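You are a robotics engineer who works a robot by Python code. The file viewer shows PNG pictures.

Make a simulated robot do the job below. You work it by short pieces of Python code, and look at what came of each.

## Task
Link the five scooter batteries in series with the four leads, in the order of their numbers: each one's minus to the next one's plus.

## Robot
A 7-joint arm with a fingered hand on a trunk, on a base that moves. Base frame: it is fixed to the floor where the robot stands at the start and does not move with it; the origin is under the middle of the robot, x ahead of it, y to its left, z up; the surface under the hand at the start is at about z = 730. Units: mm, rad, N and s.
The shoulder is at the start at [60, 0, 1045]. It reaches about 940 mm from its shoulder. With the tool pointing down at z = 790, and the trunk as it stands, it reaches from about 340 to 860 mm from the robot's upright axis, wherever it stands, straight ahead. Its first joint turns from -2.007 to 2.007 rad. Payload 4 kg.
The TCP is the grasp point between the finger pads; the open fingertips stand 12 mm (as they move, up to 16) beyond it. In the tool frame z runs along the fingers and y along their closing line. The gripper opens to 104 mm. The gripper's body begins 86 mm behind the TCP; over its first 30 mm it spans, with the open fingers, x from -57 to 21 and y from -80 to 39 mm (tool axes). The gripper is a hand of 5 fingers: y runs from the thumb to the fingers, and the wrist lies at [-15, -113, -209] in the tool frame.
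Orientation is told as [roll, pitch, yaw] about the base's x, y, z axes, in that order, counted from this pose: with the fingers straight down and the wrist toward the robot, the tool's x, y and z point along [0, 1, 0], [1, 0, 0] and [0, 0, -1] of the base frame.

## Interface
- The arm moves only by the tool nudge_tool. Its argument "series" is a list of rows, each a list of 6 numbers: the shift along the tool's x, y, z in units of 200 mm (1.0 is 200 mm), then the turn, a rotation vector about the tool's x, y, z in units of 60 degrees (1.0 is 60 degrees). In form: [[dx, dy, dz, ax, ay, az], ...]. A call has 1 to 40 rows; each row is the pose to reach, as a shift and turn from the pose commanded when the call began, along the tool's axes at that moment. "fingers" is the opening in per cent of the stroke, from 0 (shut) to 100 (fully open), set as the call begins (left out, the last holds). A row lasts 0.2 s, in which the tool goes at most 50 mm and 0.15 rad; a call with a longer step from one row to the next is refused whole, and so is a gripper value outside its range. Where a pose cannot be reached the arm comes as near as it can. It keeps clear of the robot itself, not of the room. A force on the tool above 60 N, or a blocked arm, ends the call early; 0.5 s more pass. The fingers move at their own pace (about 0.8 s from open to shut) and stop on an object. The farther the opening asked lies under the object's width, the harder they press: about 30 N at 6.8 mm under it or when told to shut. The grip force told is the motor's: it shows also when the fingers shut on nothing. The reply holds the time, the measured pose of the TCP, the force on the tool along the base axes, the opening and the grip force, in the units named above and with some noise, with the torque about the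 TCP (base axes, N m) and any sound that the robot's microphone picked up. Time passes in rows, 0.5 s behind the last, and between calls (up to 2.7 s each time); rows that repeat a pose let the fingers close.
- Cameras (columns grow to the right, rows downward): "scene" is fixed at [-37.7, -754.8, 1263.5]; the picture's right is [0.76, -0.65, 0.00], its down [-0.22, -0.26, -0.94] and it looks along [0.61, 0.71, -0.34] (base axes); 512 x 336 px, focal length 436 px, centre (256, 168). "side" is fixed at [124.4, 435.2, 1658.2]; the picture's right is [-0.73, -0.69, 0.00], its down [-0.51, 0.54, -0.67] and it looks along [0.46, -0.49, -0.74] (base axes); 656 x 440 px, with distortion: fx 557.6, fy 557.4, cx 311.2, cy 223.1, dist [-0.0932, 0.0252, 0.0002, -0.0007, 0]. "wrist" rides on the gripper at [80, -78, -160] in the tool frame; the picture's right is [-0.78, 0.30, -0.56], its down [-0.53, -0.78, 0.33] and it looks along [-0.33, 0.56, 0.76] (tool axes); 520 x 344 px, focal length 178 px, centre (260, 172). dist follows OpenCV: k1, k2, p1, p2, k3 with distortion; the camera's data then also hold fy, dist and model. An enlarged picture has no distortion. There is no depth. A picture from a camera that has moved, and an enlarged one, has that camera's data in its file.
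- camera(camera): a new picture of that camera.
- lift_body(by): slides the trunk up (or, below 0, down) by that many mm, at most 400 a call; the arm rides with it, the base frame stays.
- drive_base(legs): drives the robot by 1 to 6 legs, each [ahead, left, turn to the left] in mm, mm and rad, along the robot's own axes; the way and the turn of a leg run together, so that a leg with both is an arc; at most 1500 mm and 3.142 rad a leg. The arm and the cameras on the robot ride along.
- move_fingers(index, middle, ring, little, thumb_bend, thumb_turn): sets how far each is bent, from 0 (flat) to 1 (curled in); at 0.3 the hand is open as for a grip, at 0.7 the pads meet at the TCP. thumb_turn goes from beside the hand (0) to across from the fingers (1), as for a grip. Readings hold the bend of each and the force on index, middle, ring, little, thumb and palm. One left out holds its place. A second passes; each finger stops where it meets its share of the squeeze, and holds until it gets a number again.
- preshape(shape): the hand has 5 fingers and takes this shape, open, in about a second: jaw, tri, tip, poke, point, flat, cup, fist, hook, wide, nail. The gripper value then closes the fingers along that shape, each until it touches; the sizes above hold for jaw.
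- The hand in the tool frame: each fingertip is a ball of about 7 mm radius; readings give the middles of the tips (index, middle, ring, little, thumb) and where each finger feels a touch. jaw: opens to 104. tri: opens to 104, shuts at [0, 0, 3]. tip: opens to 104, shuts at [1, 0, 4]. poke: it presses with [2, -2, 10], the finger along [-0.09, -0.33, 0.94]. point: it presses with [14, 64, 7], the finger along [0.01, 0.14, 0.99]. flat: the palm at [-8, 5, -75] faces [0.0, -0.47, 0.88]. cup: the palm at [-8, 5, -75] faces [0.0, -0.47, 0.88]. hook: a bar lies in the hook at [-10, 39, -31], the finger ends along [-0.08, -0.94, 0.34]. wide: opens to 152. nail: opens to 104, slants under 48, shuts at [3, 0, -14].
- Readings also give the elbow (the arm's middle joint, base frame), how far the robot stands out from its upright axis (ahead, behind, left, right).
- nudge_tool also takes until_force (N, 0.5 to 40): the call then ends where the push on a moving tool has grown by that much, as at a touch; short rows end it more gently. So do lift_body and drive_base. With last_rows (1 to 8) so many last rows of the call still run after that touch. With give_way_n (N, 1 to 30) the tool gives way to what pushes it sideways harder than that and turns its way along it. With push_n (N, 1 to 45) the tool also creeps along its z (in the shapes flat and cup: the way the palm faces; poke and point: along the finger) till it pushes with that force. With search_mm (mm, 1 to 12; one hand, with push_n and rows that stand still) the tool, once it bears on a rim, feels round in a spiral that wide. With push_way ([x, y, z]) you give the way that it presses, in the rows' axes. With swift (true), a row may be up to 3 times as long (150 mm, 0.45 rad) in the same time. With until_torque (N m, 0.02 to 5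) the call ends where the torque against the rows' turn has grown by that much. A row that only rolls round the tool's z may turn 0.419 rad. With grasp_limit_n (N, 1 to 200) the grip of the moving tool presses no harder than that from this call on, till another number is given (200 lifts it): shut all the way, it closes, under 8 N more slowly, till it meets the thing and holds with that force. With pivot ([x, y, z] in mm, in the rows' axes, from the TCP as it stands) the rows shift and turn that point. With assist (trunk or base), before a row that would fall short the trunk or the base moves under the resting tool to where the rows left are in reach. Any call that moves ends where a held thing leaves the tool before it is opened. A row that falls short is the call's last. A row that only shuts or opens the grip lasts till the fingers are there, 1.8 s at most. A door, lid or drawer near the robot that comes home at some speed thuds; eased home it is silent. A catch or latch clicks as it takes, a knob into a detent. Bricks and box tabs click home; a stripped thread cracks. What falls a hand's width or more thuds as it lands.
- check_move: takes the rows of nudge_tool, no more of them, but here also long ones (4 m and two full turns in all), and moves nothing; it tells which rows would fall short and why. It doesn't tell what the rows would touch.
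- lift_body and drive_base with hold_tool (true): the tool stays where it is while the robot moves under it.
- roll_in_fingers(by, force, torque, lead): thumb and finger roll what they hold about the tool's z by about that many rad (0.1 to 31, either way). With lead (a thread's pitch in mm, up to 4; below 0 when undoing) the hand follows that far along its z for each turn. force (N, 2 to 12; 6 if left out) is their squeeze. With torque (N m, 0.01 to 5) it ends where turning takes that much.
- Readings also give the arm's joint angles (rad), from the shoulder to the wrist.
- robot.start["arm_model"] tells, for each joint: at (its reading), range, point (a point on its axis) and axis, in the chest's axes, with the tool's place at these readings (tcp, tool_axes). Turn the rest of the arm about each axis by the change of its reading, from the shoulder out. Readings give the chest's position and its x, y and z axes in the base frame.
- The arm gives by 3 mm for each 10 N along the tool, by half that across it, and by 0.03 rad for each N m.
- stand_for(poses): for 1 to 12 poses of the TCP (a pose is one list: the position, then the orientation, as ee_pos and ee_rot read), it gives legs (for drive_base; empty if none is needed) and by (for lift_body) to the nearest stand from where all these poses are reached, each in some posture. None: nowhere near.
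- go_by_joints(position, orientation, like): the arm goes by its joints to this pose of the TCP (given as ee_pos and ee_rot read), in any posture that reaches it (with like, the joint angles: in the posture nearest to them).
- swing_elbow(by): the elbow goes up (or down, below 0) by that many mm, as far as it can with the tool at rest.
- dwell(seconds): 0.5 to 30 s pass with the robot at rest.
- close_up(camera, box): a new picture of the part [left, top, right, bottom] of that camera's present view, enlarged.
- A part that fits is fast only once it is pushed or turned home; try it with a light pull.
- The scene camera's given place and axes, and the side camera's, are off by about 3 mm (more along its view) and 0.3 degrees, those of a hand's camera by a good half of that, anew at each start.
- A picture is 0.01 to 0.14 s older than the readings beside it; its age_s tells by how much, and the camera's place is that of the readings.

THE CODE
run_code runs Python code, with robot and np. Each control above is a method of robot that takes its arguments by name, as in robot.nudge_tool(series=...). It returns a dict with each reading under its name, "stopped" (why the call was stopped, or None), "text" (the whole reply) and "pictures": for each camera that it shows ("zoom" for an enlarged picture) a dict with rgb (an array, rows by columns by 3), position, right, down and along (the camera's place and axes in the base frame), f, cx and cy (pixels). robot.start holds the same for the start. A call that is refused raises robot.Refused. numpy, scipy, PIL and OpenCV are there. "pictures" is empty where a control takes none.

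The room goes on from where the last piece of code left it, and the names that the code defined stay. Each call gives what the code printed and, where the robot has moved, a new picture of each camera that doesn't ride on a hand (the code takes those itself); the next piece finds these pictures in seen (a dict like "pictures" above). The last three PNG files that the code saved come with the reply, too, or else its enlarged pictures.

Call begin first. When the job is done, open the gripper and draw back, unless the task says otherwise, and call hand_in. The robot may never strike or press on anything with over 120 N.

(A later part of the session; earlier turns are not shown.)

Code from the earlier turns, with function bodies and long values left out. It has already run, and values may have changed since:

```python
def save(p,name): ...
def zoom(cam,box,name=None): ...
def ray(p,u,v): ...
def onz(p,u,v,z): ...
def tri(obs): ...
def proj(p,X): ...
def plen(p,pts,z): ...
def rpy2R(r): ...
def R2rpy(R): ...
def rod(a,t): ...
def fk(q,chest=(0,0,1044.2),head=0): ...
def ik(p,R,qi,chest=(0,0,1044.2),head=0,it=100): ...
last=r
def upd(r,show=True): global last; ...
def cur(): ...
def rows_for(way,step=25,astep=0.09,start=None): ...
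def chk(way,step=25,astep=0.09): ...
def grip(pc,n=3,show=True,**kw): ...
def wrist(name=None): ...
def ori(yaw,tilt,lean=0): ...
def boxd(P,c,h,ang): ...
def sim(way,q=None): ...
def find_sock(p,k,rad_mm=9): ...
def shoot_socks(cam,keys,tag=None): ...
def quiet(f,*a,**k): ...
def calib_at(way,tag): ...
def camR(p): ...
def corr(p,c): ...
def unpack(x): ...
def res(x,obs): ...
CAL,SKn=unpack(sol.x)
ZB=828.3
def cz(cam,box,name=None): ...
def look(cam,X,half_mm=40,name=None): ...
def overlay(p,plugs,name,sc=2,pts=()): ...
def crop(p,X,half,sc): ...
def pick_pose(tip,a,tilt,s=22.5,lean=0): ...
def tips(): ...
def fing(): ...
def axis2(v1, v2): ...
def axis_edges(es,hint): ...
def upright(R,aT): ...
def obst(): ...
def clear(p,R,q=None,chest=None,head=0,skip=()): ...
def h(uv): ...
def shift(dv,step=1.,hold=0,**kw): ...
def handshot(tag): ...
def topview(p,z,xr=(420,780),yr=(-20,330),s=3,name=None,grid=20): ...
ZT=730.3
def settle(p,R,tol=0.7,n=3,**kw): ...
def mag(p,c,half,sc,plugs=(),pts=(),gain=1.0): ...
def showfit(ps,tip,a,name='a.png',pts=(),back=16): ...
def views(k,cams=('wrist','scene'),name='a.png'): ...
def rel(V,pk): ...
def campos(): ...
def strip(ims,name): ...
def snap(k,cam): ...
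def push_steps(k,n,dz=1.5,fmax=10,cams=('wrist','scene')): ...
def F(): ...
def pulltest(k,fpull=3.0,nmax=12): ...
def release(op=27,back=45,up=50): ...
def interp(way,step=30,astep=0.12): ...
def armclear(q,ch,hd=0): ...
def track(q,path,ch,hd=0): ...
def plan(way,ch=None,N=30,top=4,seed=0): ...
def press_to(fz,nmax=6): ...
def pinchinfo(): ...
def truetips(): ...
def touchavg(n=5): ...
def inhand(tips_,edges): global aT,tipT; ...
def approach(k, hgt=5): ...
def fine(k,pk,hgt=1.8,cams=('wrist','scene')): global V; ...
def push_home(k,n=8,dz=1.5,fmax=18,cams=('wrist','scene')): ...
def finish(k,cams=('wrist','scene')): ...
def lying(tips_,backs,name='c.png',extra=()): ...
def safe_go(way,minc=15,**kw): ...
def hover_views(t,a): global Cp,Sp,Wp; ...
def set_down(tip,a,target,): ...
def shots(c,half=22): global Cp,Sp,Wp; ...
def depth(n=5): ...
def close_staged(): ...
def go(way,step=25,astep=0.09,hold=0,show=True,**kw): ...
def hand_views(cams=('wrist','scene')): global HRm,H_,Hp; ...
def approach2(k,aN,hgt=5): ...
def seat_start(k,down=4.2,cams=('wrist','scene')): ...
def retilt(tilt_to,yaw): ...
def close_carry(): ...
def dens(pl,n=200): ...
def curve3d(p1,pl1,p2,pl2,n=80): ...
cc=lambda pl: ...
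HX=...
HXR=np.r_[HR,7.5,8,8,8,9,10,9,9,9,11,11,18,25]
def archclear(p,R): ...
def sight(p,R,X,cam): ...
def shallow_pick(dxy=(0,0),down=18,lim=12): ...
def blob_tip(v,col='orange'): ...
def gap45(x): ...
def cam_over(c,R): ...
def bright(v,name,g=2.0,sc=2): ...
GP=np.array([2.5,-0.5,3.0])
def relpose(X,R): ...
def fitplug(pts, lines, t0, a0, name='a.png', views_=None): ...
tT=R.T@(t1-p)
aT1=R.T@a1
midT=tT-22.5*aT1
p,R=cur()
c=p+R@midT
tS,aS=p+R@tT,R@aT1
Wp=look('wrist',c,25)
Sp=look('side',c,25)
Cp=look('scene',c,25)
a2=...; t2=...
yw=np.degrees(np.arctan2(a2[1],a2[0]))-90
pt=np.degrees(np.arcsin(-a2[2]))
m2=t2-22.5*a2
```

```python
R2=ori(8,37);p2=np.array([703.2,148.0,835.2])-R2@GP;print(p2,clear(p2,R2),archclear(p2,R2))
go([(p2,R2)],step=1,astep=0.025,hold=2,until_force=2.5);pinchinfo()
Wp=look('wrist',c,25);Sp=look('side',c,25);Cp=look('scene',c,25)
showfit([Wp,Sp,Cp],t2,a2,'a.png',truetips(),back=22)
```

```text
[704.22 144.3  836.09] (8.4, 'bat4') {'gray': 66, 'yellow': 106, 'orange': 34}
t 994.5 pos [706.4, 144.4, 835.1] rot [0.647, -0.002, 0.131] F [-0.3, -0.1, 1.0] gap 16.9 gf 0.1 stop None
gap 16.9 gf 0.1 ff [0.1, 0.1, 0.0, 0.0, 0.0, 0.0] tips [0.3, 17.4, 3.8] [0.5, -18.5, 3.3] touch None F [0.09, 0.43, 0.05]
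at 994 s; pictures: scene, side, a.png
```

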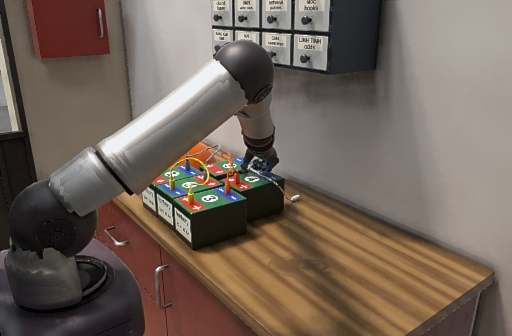

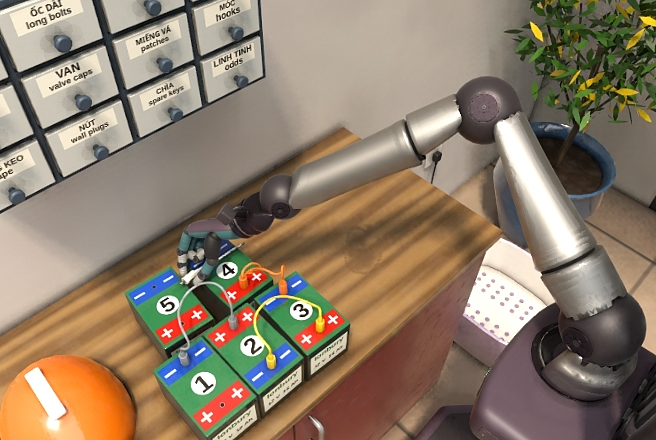

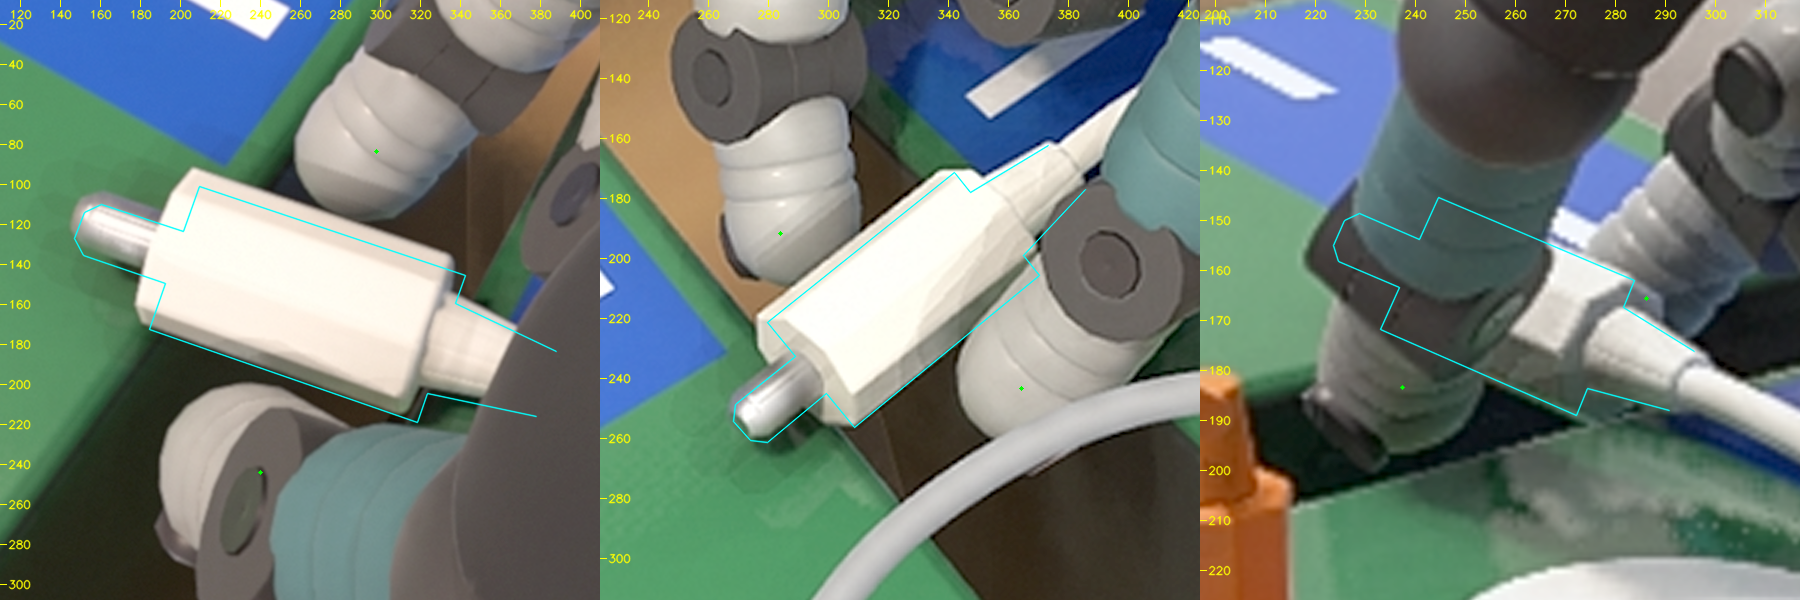

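```python
shift([-1.2,0,0.5],step=1,hold=1,show=False)
grip(16,n=3,show=False)
close_carry();depth(3)
p,R=cur()
Wp=look('wrist',c,25);Sp=look('side',c,25);Cp=look('scene',c,25)
showfit([Wp,Sp,Cp],p+R@np.array([21,-0.5,16.]),R@np.array([0.82,0,0.57]),'a.png',back=22)
```

```text
gap 11.6 gf 14.1 ff [13.1, 0.1, 0.0, 0.1, 13.1, 0.1] tips [1.1, 11.7, 4.5] [0.1, -12.6, 2.9] touch [[0.5, 6.8, 2.9], None, None, None, [-0.5, -7.1, 1.8]] F [-0.08, 0.04, -0.14]
touch [[1.2, 6.9, 3.0], [-0.3, -6.6, 1.9]] u 1.77 gap 11.6 gf 14.5 F [-0.09, 0.3, -0.2]
at 1001 s; pictures: scene, side, a.png
```

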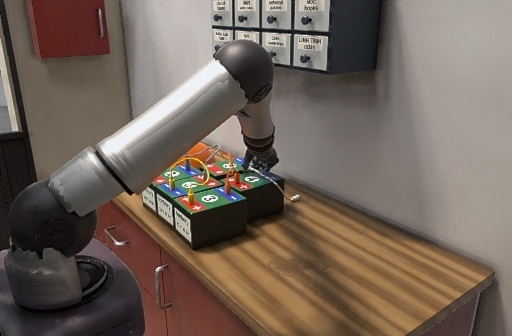

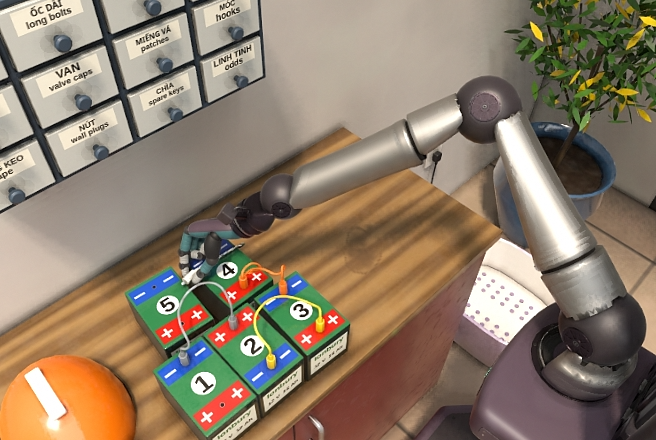

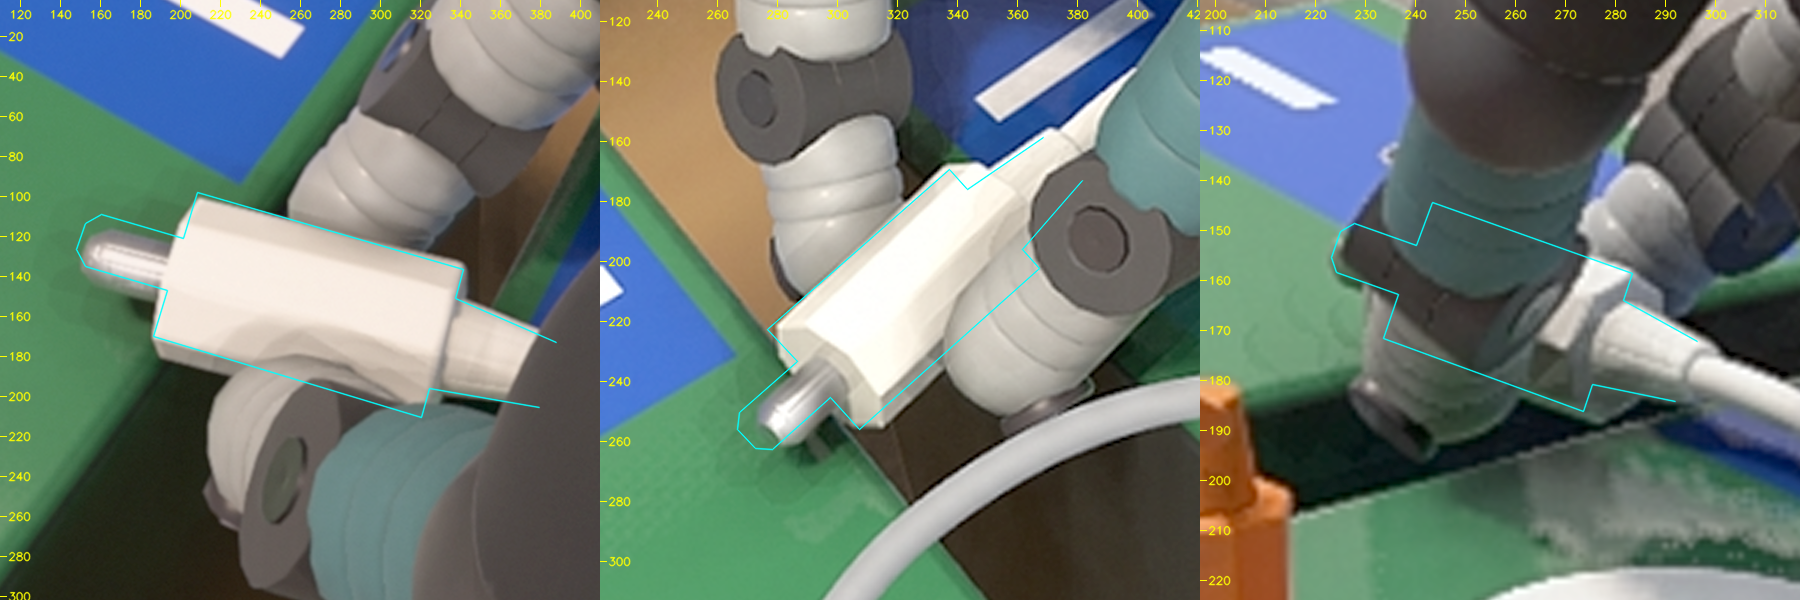

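```python
t3,a3=fitplug([(Wp,150,130,0),(Sp,275,258,0),(Sp,377,164,45.5),(Cp,295.5,179,45.5)],[(Wp,(208,101),(340,131)),(Wp,(200,122),(334,153)),(Sp,(280,221),(337,168))],p+R@np.array([21,-0.5,16.]),R@np.array([0.82,0,0.57]),'b.png',[Wp,Sp,Cp])
tipT,aT=R.T@(t3-p),R.T@a3;relT=tipT-45.5*aT;print(tipT,aT)
for ch_ in (986,1043):
 for lean in (-20,-30,-40):
  for tilt in (35,55):
    w=(np.array([705,280,1075.]),ori(0,tilt,lean));q,e=ik(*w,np.array(last['joint angles']),[46,-148,ch_],it=120)
    print(ch_,lean,tilt,clear(*w,q,[46,-148,ch_]),round(e,4),q,(w[1]@aT).round(2))
```

```text
tip [698.45 169.59 838.11] a [-0.2   0.98  0.07] res [-0.1  0.2  0.1 -0.5 -0.4 -0.2  0.3  0.4  0.1  0.3 -0.2  0.1 -0.6 -0.5  0.7]
[21.01 -3.05 14.34] [ 0.84 -0.07  0.54]
986 -20 35 (10.6, 'cab') 0.0 [-0.55  0.58  0.08  1.26 -0.55  0.18  1.17] [-0.08  1.    0.01]
986 -20 55 (11.5, 'cab') 0.0 [-0.15  0.66  0.55  1.37 -0.42 -0.14  0.98] [-0.19  0.92  0.33]
986 -30 35 (13.1, 'cab') 0.0 [-0.87  0.59 -0.39  1.37 -0.17 -0.08  0.93] [-0.08  1.   -0.  ]
986 -30 55 (14.9, 'cab') 0.0 [-0.22  0.65  0.43  1.44 -0.34 -0.36  0.84] [-0.25  0.92  0.29]
986 -40 35 (17.8, 'cab') 0.0 [-0.9   0.6  -0.4   1.45  0.18 -0.32  0.51] [-0.08  1.   -0.01]
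986 -40 55 (16.2, 'cab') 0.0 [-0.23  0.68  0.42  1.48 -0.3  -0.56  0.68] [-0.3   0.92  0.24]
1043 -20 35 (10.6, 'cab') 0.0 [-0.68  0.63 -0.14  1.34 -0.4   0.02  1.12] [-0.08  1.    0.01]
1043 -20 55 (11.5, 'cab') 0.0 [-0.19  0.72  0.47  1.43 -0.38 -0.27  0.93] [-0.19  0.92  0.33]
1043 -30 35 (13.1, 'cab') 0.0 [-0.86  0.66 -0.37  1.44  0.02 -0.21  0.75] [-0.08  1.   -0.  ]
1043 -30 55 (14.9, 'cab') 0.0 [-0.23  0.74  0.41  1.48 -0.31 -0.48  0.77] [-0.25  0.92  0.29]
1043 -40 35 (17.8, 'cab') 0.0 [-0.83  0.68 -0.3   1.5   0.21 -0.46  0.47] [-0.08  1.   -0.01]
1043 -40 55 (16.2, 'cab') 0.0 [-0.25  0.77  0.39  1.51 -0.3  -0.68  0.64] [-0.3   0.92  0.24]
at 1001 s; pictures: b.png
```

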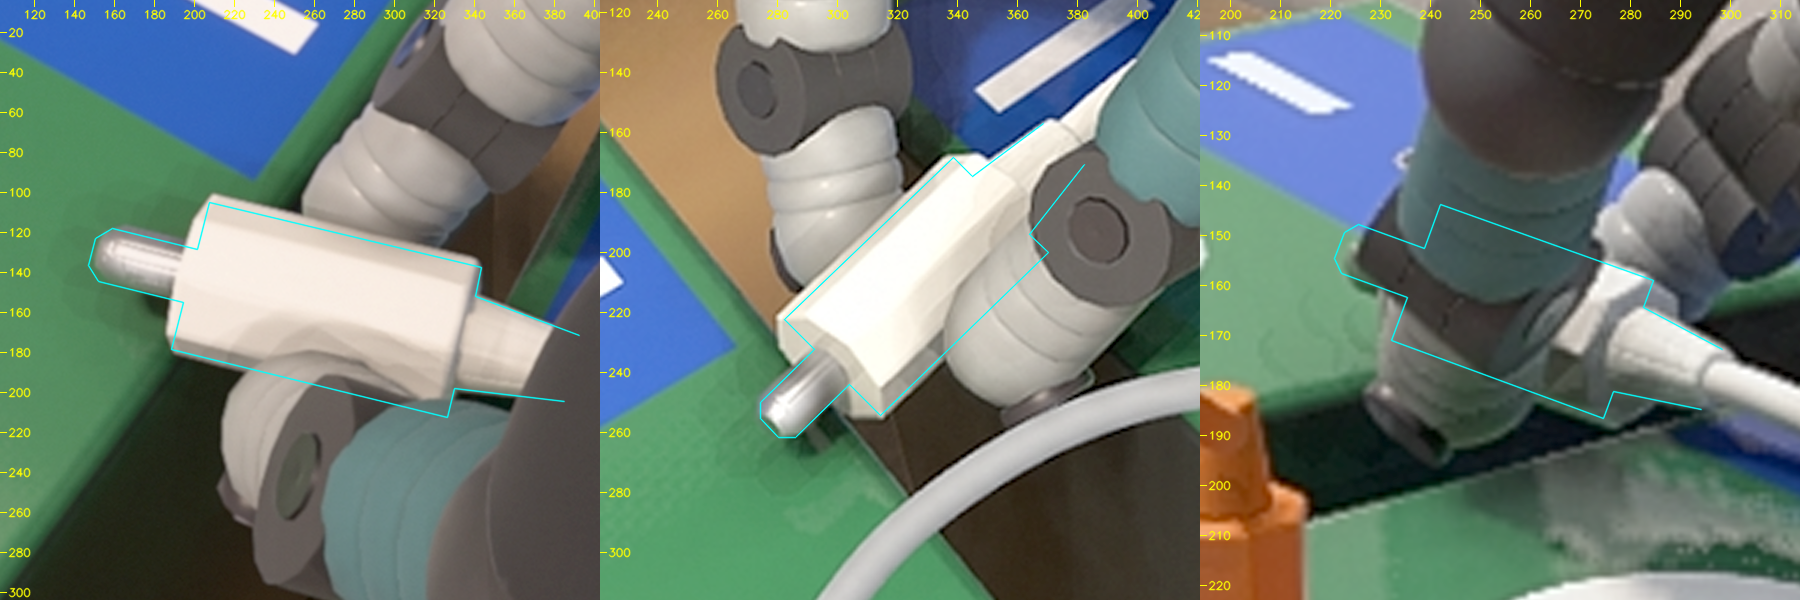

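```python
Sf=corr(robot.camera(camera='side')['pictures']['side'],CAL['side']);Cf=corr(robot.camera(camera='scene')['pictures']['scene'],CAL['scene'])
S1=cz('side',[60,50,290,204],'a.png');C1=cz('scene',[215,15,345,100],'b.png')
```

```text
at 1001 s; pictures: a.png, b.png
```

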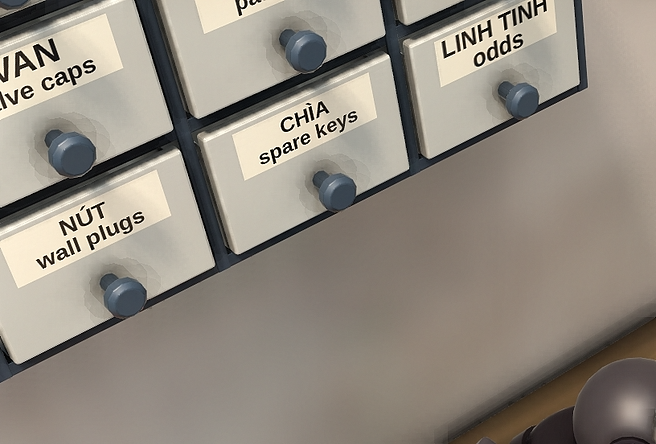

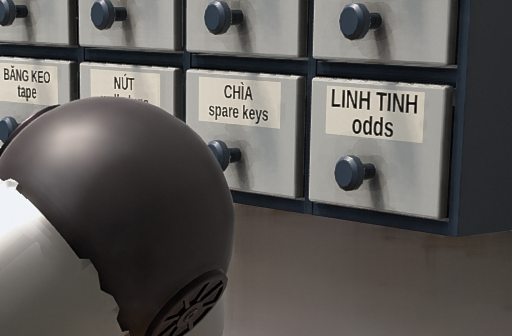

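```python
k1,e1=tri([(S1,523,102),(C1,346,174)]);k2,e2=tri([(S1,339,194),(C1,215,155)]);cn,e3=tri([(S1,586,90),(C1,457,235)])
print(k1,e1,k2,e2,cn,e3)
KN=[k1+(k2-k1)*i*np.array([1,1,0])+[0,0,j*95] for i in range(6) for j in range(3)]
KN=np.array(KN);print(KN[::3].round())
def knobclear(p,R):
    P=p+HX@R.T;return round(float((np.linalg.norm(P[:,None]-KN[None],axis=-1)-HXR[:,None]).min()-12))
for yaw in (0,20,40):
  for lean in (-15,-30):
    for x in (670,685):
      w=(np.array([x,275,1075.]),ori(yaw,35,lean));q,e=ik(*w,np.array(last['joint angles']),last['chest position'],it=120)
      print(yaw,lean,x,clear(*w,q,last['chest position']),knobclear(*w),round(e,4),q)
```

```text
[ 722.63  -37.43 1151.82] [0.82, 0.82] [ 730.31   86.53 1152.53] [0.16, 0.16] [ 744.73 -104.47 1119.86] [0.93, 0.93]
[[ 723.  -37. 1152.]
 [ 730.   87. 1152.]
 [ 738.  210. 1152.]
 [ 746.  334. 1152.]
 [ 753.  458. 1152.]
 [ 761.  582. 1152.]]
0 -15 670 (39.7, 'cab') 31 0.0 [-0.46  0.5   0.23  1.33 -0.57  0.28  1.2 ]
0 -15 685 (25.9, 'cab') 16 0.0 [-0.42  0.54  0.28  1.28 -0.59  0.3   1.17]
0 -30 670 (46.0, 'cab') 44 0.0 [-1.    0.51 -0.49  1.49 -0.02 -0.11  0.81]
0 -30 685 (31.4, 'cab') 31 0.0001 [-0.94  0.54 -0.44  1.44 -0.09 -0.09  0.86]
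20 -15 670 (15.9, 'cab') 11 0.0 [ 0.09  0.79  1.08  1.23 -0.66  0.42  0.66]
20 -15 685 (1.0, 'cab') -4 0.0 [ 0.08  0.83  1.09  1.16 -0.66  0.45  0.63]
20 -30 670 (27.8, 'cab') 23 0.0 [ 0.06  0.67  0.87  1.42 -0.72 -0.01  0.75]
20 -30 685 (13.0, 'cab') 12 0.0 [ 0.07  0.72  0.91  1.36 -0.75  0.02  0.72]
40 -15 670 (-6.4, 'cab') -1 0.0 [ 0.12  1.12  1.5   0.97 -0.68  0.78  0.15]
40 -15 685 (-18.4, 'cab') -15 0.0 [ 0.09  1.14  1.5   0.89 -0.68  0.82  0.11]
40 -30 670 (3.5, 'cab') 1 0.0 [ 0.25  1.22  1.62  1.19 -0.81  0.49  0.08]
40 -30 685 (-11.4, 'cab') -7 0.0 [ 0.22  1.25  1.63  1.12 -0.8   0.52  0.03]
at 1001 s; pictures: none, as the robot has not moved
```

```python
way=[(np.array([703,142,860.]),ori(6,37,0)),(np.array([697,90,905.]),ori(3,37,-10)),(np.array([690,40,950.]),ori(0,37,-20)),(np.array([685,25,1000.]),ori(0,37,-28))]
for w in way: print(clear(*w),archclear(*w))
safe_go(way,step=7,astep=0.04,hold=1,minc=8);pinchinfo()
Cp=look('scene',[720,0,870],140,'a.png');Sp=look('side',[720,0,870],120,'b.png')
```

```text
(32.3, 'bat4') {'gray': 58, 'yellow': 110, 'orange': 43}
(47.6, 'plug4+') {'gray': 86, 'yellow': 124, 'orange': 54}
(87.6, 'cab') {'gray': 125, 'yellow': 150, 'orange': 86}
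(52.3, 'cab') {'gray': 154, 'yellow': 179, 'orange': 122}
sim: clear (32.3, 'bat4') err 0.0 q [ 0.54  0.51  0.79  1.86 -0.67 -0.34  0.79]
t 1008.2 pos [684.8, 24.5, 998.8] rot [0.648, -0.489, 0.001] F [-0.2, 0.0, 0.2] gap 11.6 gf 14.2 stop None
gap 11.6 gf 14.2 ff [13.2, 0.0, 0.0, 0.1, 13.2, 0.0] tips [1.0, 11.4, 4.3] [0.1, -12.6, 2.9] touch [[0.9, 6.9, 2.5], None, None, None, [-0.2, -6.0, 2.0]] F None
at 1010 s; pictures: scene, side, a.png, b.png
```

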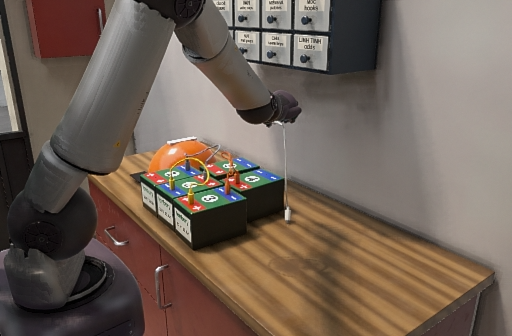

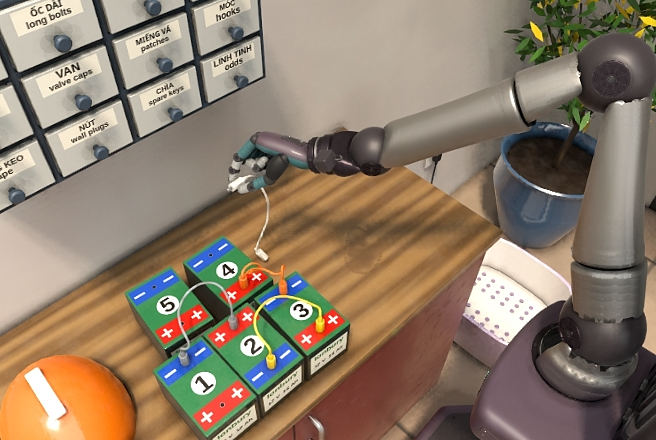

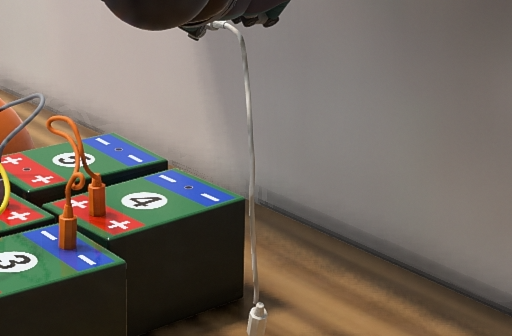

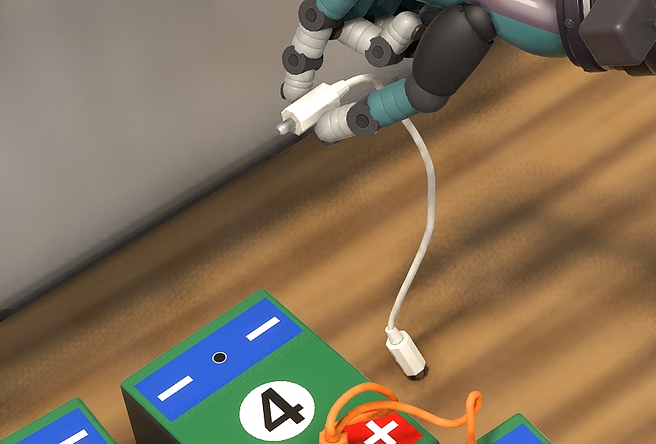

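```python
print(tri([(Sp,391,328),(Cp,259,305)]),onz(Sp,420,378,ZT))
for z in (1120,):
 for yaw in (-15,0,15):
  for lean in (-30,-45):
    for x in (675,690):
      w=(np.array([x,280,z]),ori(yaw,37,lean));q,e=ik(*w,np.array(last['joint angles']),[46,-148,1043],it=120)
      w2=(np.array([x,100,z]),ori(yaw,37,lean))
      print(yaw,lean,x,clear(*w,q,[46,-148,1043]),knobclear(*w),clear(*w2),knobclear(*w2),round(e,4),q)
```

```text
(array([707.46, -25.28, 760.78]), [4.76, 4.76]) [691.62 -29.38 730.3 ]
-15 -30 675 (52.8, 'cab') 37 (39.3, 'cab') 24 0.0 [-0.87  0.54 -0.17  1.46  1.36 -0.44 -0.55]
-15 -30 690 (37.8, 'cab') 22 (24.3, 'cab') 10 0.0 [-0.9   0.58 -0.25  1.41  1.4  -0.38 -0.56]
-15 -45 675 (59.0, 'cab') 46 (45.5, 'cab') 30 0.0001 [-0.63  0.59  0.21  1.54  0.85 -0.8  -0.35]
-15 -45 690 (44.0, 'cab') 31 (30.6, 'cab') 15 0.0 [-0.64  0.62  0.17  1.5   0.84 -0.76 -0.34]
0 -30 675 (39.0, 'cab') 22 (25.5, 'cab') 23 0.0 [-0.66  0.51 -0.03  1.5   0.53 -0.21  0.09]
0 -30 690 (24.1, 'cab') 8 (10.6, 'cab') 8 0.0 [-0.65  0.54 -0.05  1.45  0.48 -0.18  0.15]
0 -45 675 (45.9, 'cab') 29 (32.4, 'cab') 28 0.0 [-0.41  0.57  0.33  1.6   0.35 -0.61 -0.02]
0 -45 690 (30.9, 'cab') 14 (17.4, 'cab') 14 0.0 [-0.41  0.6   0.31  1.55  0.32 -0.58 -0.01]
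15 -30 675 (22.7, 'cab') 7 (9.2, 'cab') 14 0.0 [-0.1   0.62  0.63  1.45 -0.38 -0.12  0.57]
15 -30 690 (7.8, 'cab') -6 (-5.7, 'cab') 2 0.0 [-0.08  0.67  0.66  1.39 -0.42 -0.09  0.58]
15 -45 675 (29.2, 'cab') 12 (15.7, 'cab') 23 0.0 [-0.11  0.65  0.6   1.56 -0.29 -0.49  0.34]
15 -45 690 (14.3, 'cab') -2 (0.8, 'cab') 12 0.0 [-0.1   0.68  0.61  1.5  -0.33 -0.46  0.36]
at 1010 s; pictures: none, as the robot has not moved
```

```python
wayR=[(np.array([665,-10,1005.]),ori(25,15,-25)),(np.array([660,-25,1005.]),ori(55,-10,-15)),(np.array([665,-30,1005.]),ori(90,-27,0))]
wayU=[(np.array([665,-30,1100.]),ori(90,-27,0)),(np.array([668,80,1100.]),ori(90,-27,0)),(np.array([675,215,1100.]),ori(90,-27,0))]
for w in wayR+wayU: print(clear(*w),knobclear(*w))
o_=plan([cur()]+wayR+wayU,N=6)
sim(wayR+wayU)
o_=plan([cur()]+wayR+wayU,ch=[46,-148,1080],N=4)
```

```text
(37.9, 'cab') 52
(29.8, 'cab') 37
(50.9, 'cab') 48
(32.2, 'cab') 25
(37.4, 'cab') 27
(40.6, 'cab') 30
current posture True 29 / 29 margin 0.62 clear 88 jump 0.32 [ 0.05  1.04  1.67  0.9  -1.14  1.19 -0.77]
6 margin 0.8 clear 88 jump 0.11 [ 0.8   0.77  1.23  1.86  0.1  -0.25 -0.26] [ 0.01  0.83  1.2   0.9  -0.62  1.02 -0.93]
3 margin 0.8 clear 88 jump 0.12 [ 0.84  0.85  1.32  1.86  0.36 -0.27 -0.59] [-0.04  0.76  1.    0.9  -0.41  0.98 -1.01]
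1 margin 0.48 clear 88 jump 0.11 [-0.9   0.66 -1.07  1.86  2.27  0.92 -1.43] [-0.96  0.84 -1.23  0.9   1.42  1.31 -1.64]
0 margin 0.62 clear 88 jump 0.32 [ 0.55  0.52  0.8   1.86 -0.66 -0.34  0.76] [ 0.05  1.04  1.67  0.9  -1.14  1.19 -0.77]
sim: clear (28.4, 'cab') err 0.0001 q [ 0.05  1.04  1.67  0.9  -1.14  1.19 -0.77]
current posture True 29 / 29 margin 0.03 clear 88 jump 0.27 [-0.3   0.64  0.3   1.14 -2.83 -0.71  1.72]
3 margin 0.75 clear 88 jump 0.1 [ 0.79  1.12  1.23  1.9   0.06 -0.43 -0.53] [ 0.06  0.84  1.06  1.14 -0.54  0.75 -0.95]
1 margin 0.33 clear 88 jump 0.11 [-0.8   0.87 -0.94  1.9   2.53  1.07 -1.62] [-1.07  0.99 -1.34  1.14  1.64  1.25 -1.85]
4 margin 0.03 clear 88 jump 0.11 [ 0.84  1.29  1.38  1.9  -2.83  0.46  2.2 ] [-0.3   0.64  0.3   1.14 -2.83 -0.71  1.72]
0 margin 0.03 clear 88 jump 0.27 [ 0.37  0.69  0.57  1.9  -0.55 -0.57  0.58] [-0.3   0.64  0.3   1.14 -2.83 -0.71  1.72]
at 1010 s; pictures: none, as the robot has not moved
```

```python
safe_go(wayR,step=6,astep=0.055,hold=0);pinchinfo()
safe_go([(np.array([665,-30,1075.]),ori(90,-27,0))],step=5,hold=4);pinchinfo()
Cp=look('scene',[700,0,940],150,'a.png');Sp=look('side',[700,0,900],140,'b.png')
```

```text
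sim: clear (28.4, 'cab') err 0.0001 q [ 0.76  1.26  1.86  1.45 -1.09  1.12 -0.96]
t 1018.2 pos [665.6, -31.7, 1006.7] rot [-0.471, -0.001, 1.573] F [-0.5, -0.1, 0.0] gap 11.6 gf 13.7 stop None
gap 11.6 gf 13.7 ff [13.1, 0.0, 0.0, 0.0, 13.1, 0.0] tips [1.0, 11.4, 4.3] [0.7, -12.9, 2.3] touch [[0.7, 7.6, 3.1], None, None, None, [0.9, -8.1, 3.1]] F None
sim: clear (32.0, 'cab') err 0.0 q [ 0.72  1.15  1.91  1.3  -1.    1.24 -0.99]
t 1022.4 pos [665.1, -29.0, 1073.3] rot [-0.47, 0.0, 1.573] F [-0.2, -0.3, -0.5] gap 10.1 gf 14.6 stop None
gap 10.1 gf 14.6 ff [12.8, 0.1, 0.0, 0.0, 12.8, 0.0] tips [1.0, 11.4, 4.3] [0.7, -12.9, 2.3] touch [[1.3, 8.0, 4.5], None, None, None, [1.3, -8.4, 3.3]] F [-0.07, -0.13, -0.23]
at 1023 s; pictures: scene, side, a.png, b.png
```

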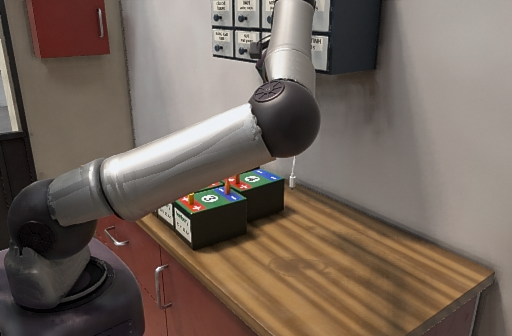

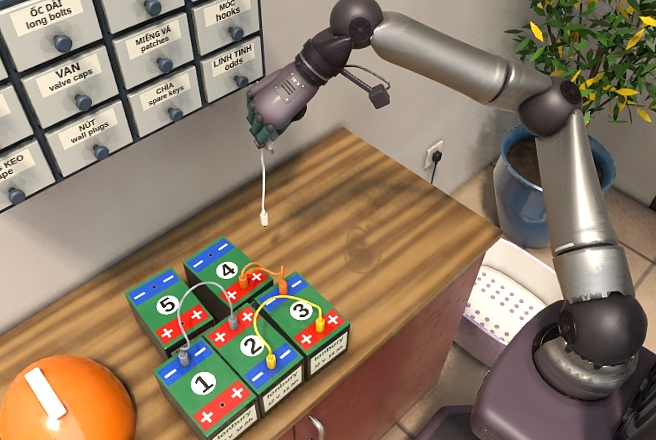

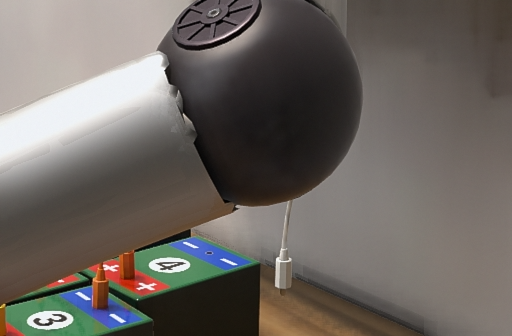

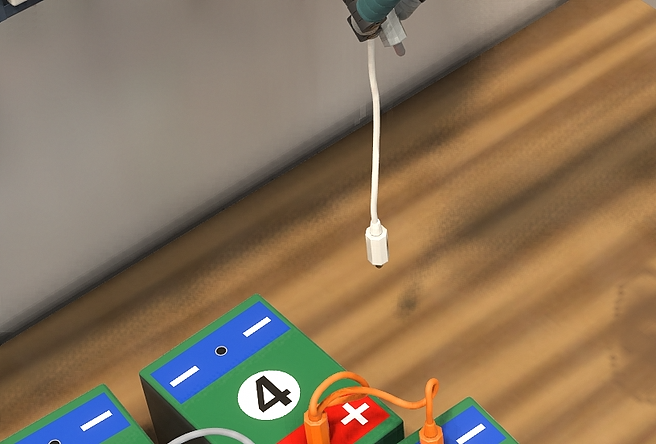

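```python
X,e=tri([(Sp,379,267),(Cp,282,295)]);p,R=cur();print(X,e,X-p)
Wp=look('wrist',p+R@GP,28);S2=look('side',p+R@GP,25)
showfit([Wp,S2],p+R@tipT,R@aT,'a.png',back=22)
```

```text
[699.9  -37.16 827.85] [0.28, 0.28] [  34.8    -8.16 -245.45]
at 1023 s; pictures: a.png
```

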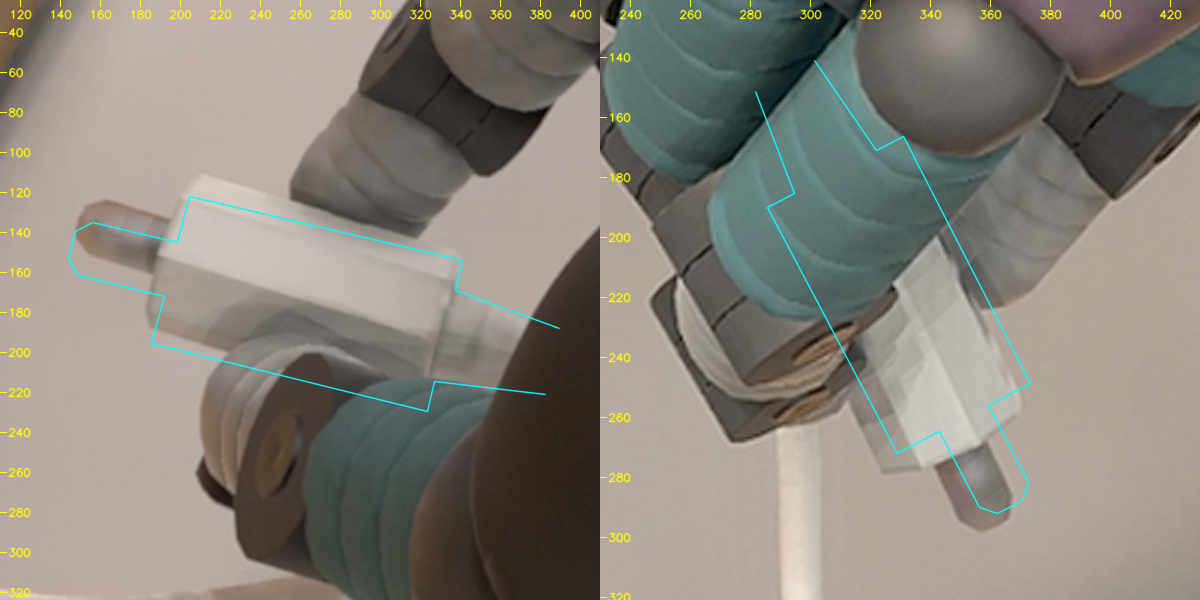

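```python
R=ori(90,-27,0)
way=[(np.array([665,-28,1091.]),R),(np.array([668,80,1091.]),R),(np.array([679,243,1088.]),R)]
for w in way: print(clear(*w),knobclear(*w))
safe_go(way,step=9,hold=5,minc=20);pinchinfo()
Sp=look('side',[715,230,870],60,'a.png');Cp=look('scene',[715,230,870],60,'b.png');Wp=look('wrist',[715,235,850],90,'c.png')
```

```text
(32.3, 'cab') 25
(37.4, 'cab') 25
(38.7, 'cab') 37
sim: clear (32.3, 'cab') err 0.0001 q [-0.04  1.06  1.62  0.84 -1.15  1.16 -0.77]
t 1031.6 pos [678.9, 243.6, 1088.7] rot [-0.47, 0.001, 1.573] F [-1.0, 0.0, -0.4] gap 10.2 gf 13.8 stop None
gap 10.2 gf 13.8 ff [12.8, 0.0, 0.0, 0.0, 13.0, 0.0] tips [1.0, 11.4, 4.3] [0.7, -12.9, 2.3] touch [[0.7, 6.5, 4.4], None, None, None, [-0.2, -8.5, 4.4]] F [-0.18, -0.01, -0.29]
at 1034 s; pictures: scene, side, a.png, b.png, c.png
```

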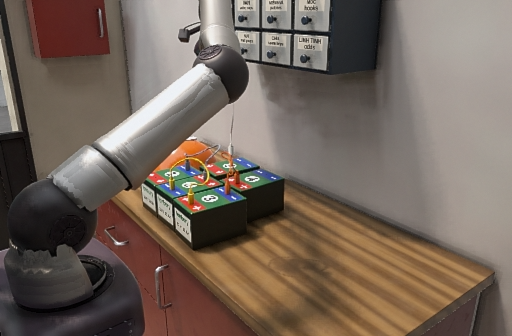

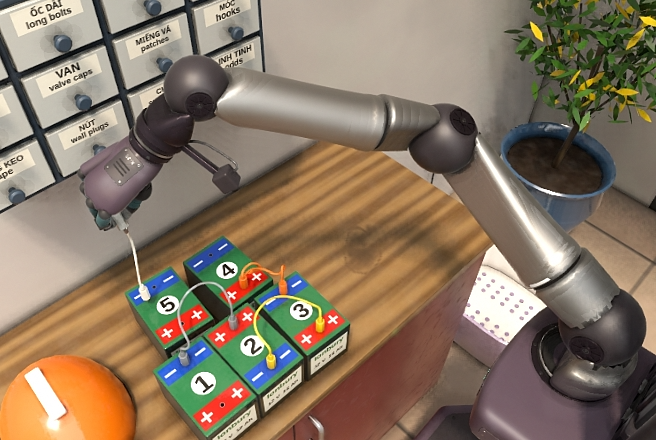

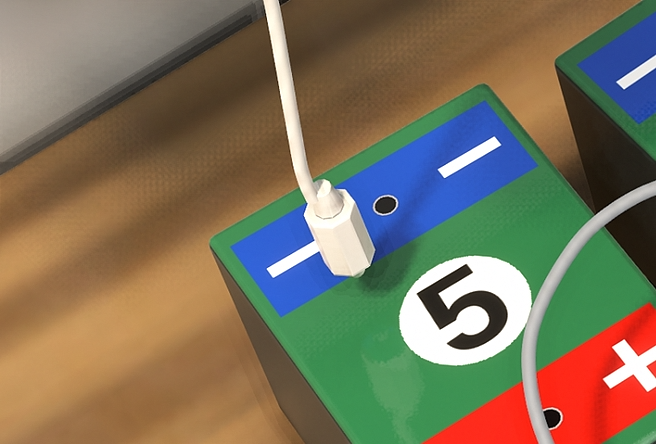

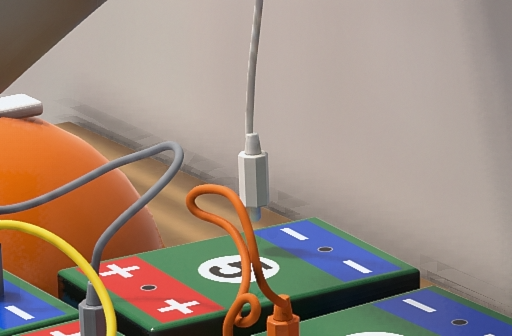

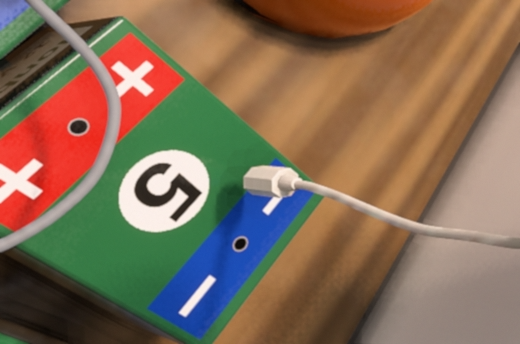

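```python
print(tri([(Sp,359,277),(Cp,256,220)]))
way=[(np.array([682,251,1082.]),R),(np.array([683,252,1073.]),R),(np.array([684,232,1069.]),R),(np.array([686,195,1058.]),R),(np.array([688,160,1035.]),R),(np.array([690,140,1005.]),R)]
for w in way: print(clear(*w),knobclear(*w))
safe_go(way,step=5,hold=0,minc=20);pinchinfo()
Sp=look('side',[715,200,870],60,'a.png');Cp=look('scene',[715,200,900],90,'b.png');Wp=look('wrist',[715,215,850],90,'c.png')
```

```text
(array([713.35, 229.02, 842.04]), [1.17, 1.17])
(36.3, 'cab') 40
(35.4, 'cab') 42
(32.9, 'cab') 30
(28.1, 'cab') 22
(28.4, 'cab') 33
(39.5, 'cab') 35
sim: clear (26.6, 'cab') err 0.0 q [ 0.33  1.17  1.67  1.21 -1.16  1.02 -0.79]
t 1042.6 pos [689.7, 138.9, 1005.2] rot [-0.472, 0.002, 1.567] F [0.2, 0.0, 0.1] gap 10.1 gf 13.5 stop None
gap 10.1 gf 13.5 ff [12.7, 0.0, 0.0, 0.0, 12.7, 0.0] tips [0.5, 11.9, 3.2] [0.4, -12.0, 2.8] touch [[1.0, 6.9, 4.6], None, None, None, [0.7, -7.3, 2.8]] F None
at 1044 s; pictures: scene, side, a.png, b.png, c.png
```

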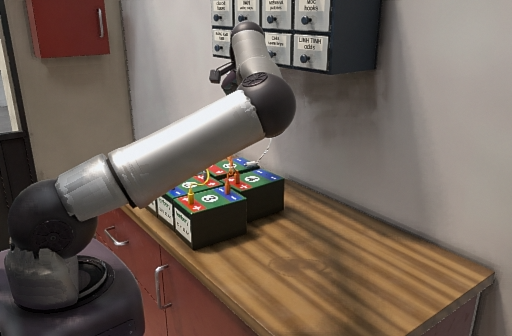

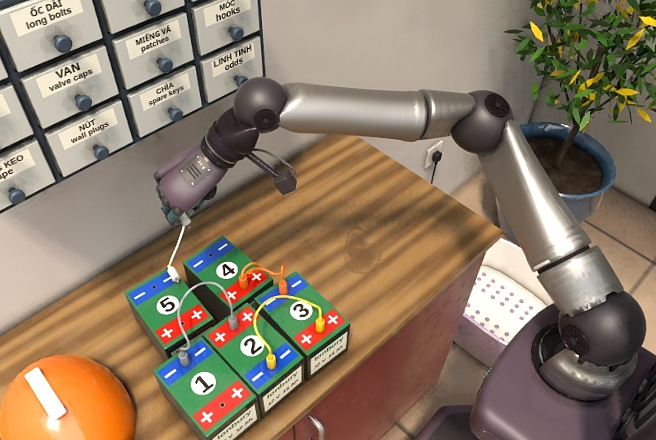

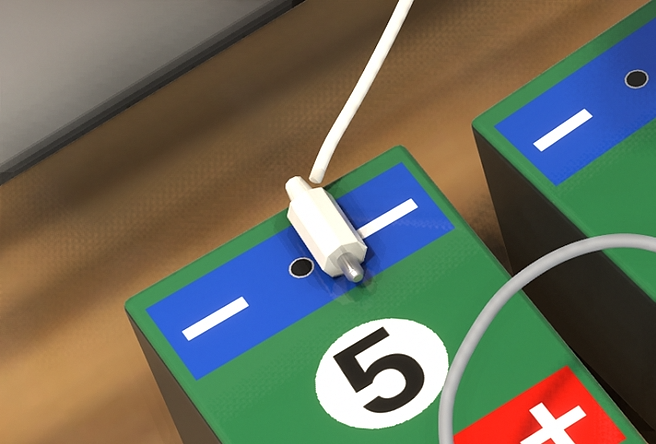

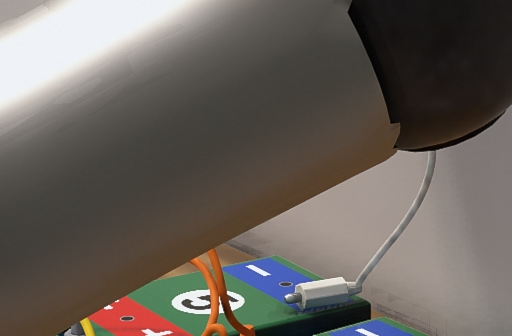

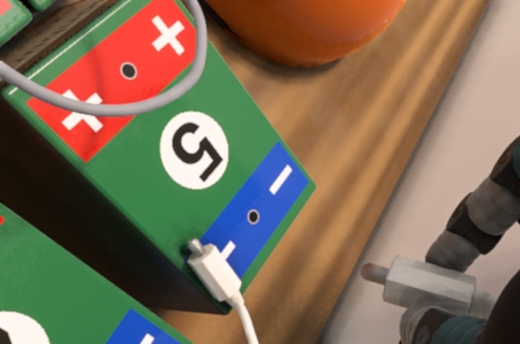

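```python
way=[(np.array([682,175,1045.]),R),(np.array([678,215,1080.]),R),(np.array([678,256,1082.]),R),(np.array([678,258,1080.]),R),(np.array([678,258,1071.]),R),(np.array([668,235,1066.]),R),(np.array([655,208,1054.]),R)]
for w in way: print(clear(*w),knobclear(*w))
safe_go(way,step=7,hold=0,minc=20);pinchinfo()
Sp=look('side',[715,210,870],60,'a.png');Cp=look('scene',[715,210,900],90,'b.png');Wp=look('wrist',[715,215,850],90,'c.png')
```

```text
(31.6, 'cab') 30
(37.6, 'cab') 27
(40.7, 'cab') 47
(40.8, 'cab') 46
(40.8, 'cab') 47
(49.1, 'cab') 46
(60.0, 'cab') 53
sim: clear (31.6, 'cab') err 0.0001 q [ 0.17  1.07  1.66  1.14 -1.16  1.07 -0.67]
t 1050.9 pos [655.2, 207.9, 1053.6] rot [-0.472, 0.0, 1.567] F [0.2, -0.4, -0.7] gap 10.1 gf 13.9 stop None
gap 10.1 gf 13.9 ff [12.6, 0.0, 0.0, 0.0, 12.7, 0.0] tips [0.5, 11.9, 3.2] [0.4, -12.0, 2.8] touch [[0.8, 7.2, 3.1], None, None, None, [0.0, -7.3, 3.2]] F None
at 1053 s; pictures: scene, side, a.png, b.png, c.png
```

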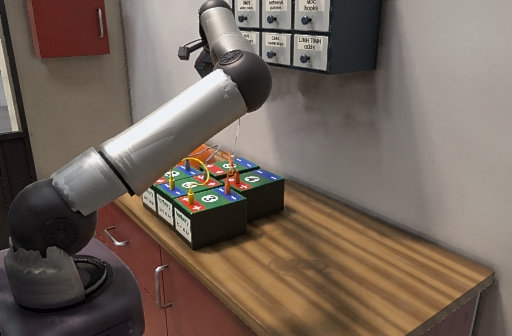

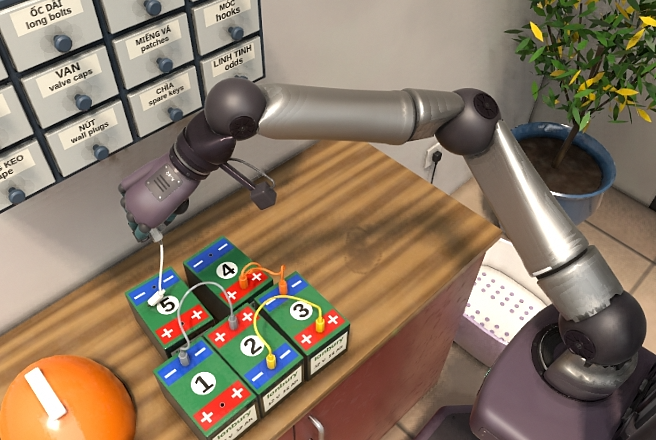

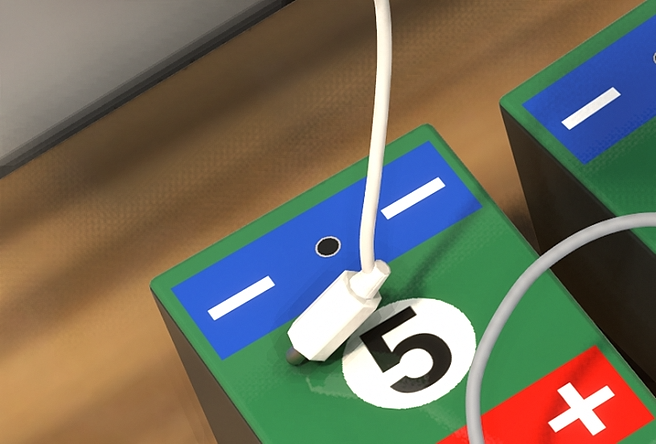

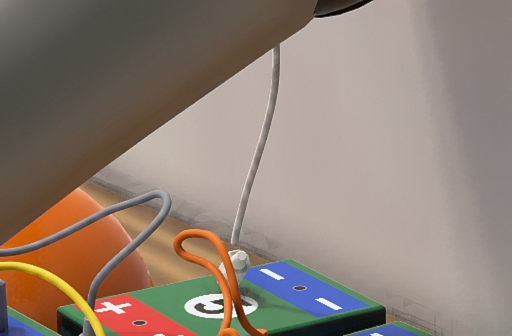

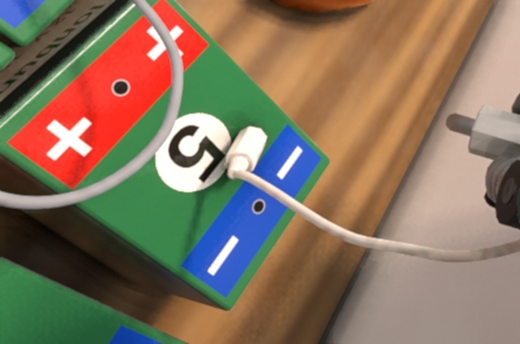

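```python
print(onz(Sp,293,360,ZB+1),tri([(Sp,380,268),(Wp,238,172)]))
way=[(np.array([659,196,1038.]),R),(np.array([655,180,1015.]),R),(np.array([648,165,985.]),R)]
safe_go(way,step=5,hold=0,minc=20);pinchinfo()
Sp=look('side',[715,200,870],60,'a.png');Cp=look('scene',[715,200,900],90,'b.png');Wp=look('wrist',[715,205,860],90,'c.png')
```

```text
[711.   236.65 829.3 ] (array([699.56, 206.64, 857.56]), [0.37, 0.37])
sim: clear (57.0, 'cab') err 0.0 q [ 0.35  1.15  1.65  1.39 -1.22  0.94 -0.63]
t 1060.4 pos [647.7, 165.2, 986.9] rot [-0.472, 0.001, 1.577] F [-0.1, -0.6, 0.3] gap 10.1 gf 13.8 stop None
gap 10.1 gf 13.8 ff [12.9, 0.0, 0.0, 0.0, 12.7, 0.1] tips [0.5, 11.9, 3.2] [0.4, -12.0, 2.8] touch [[0.8, 7.3, 3.9], None, None, None, [0.5, -7.8, 3.5]] F None
at 1063 s; pictures: scene, side, a.png, b.png, c.png
```

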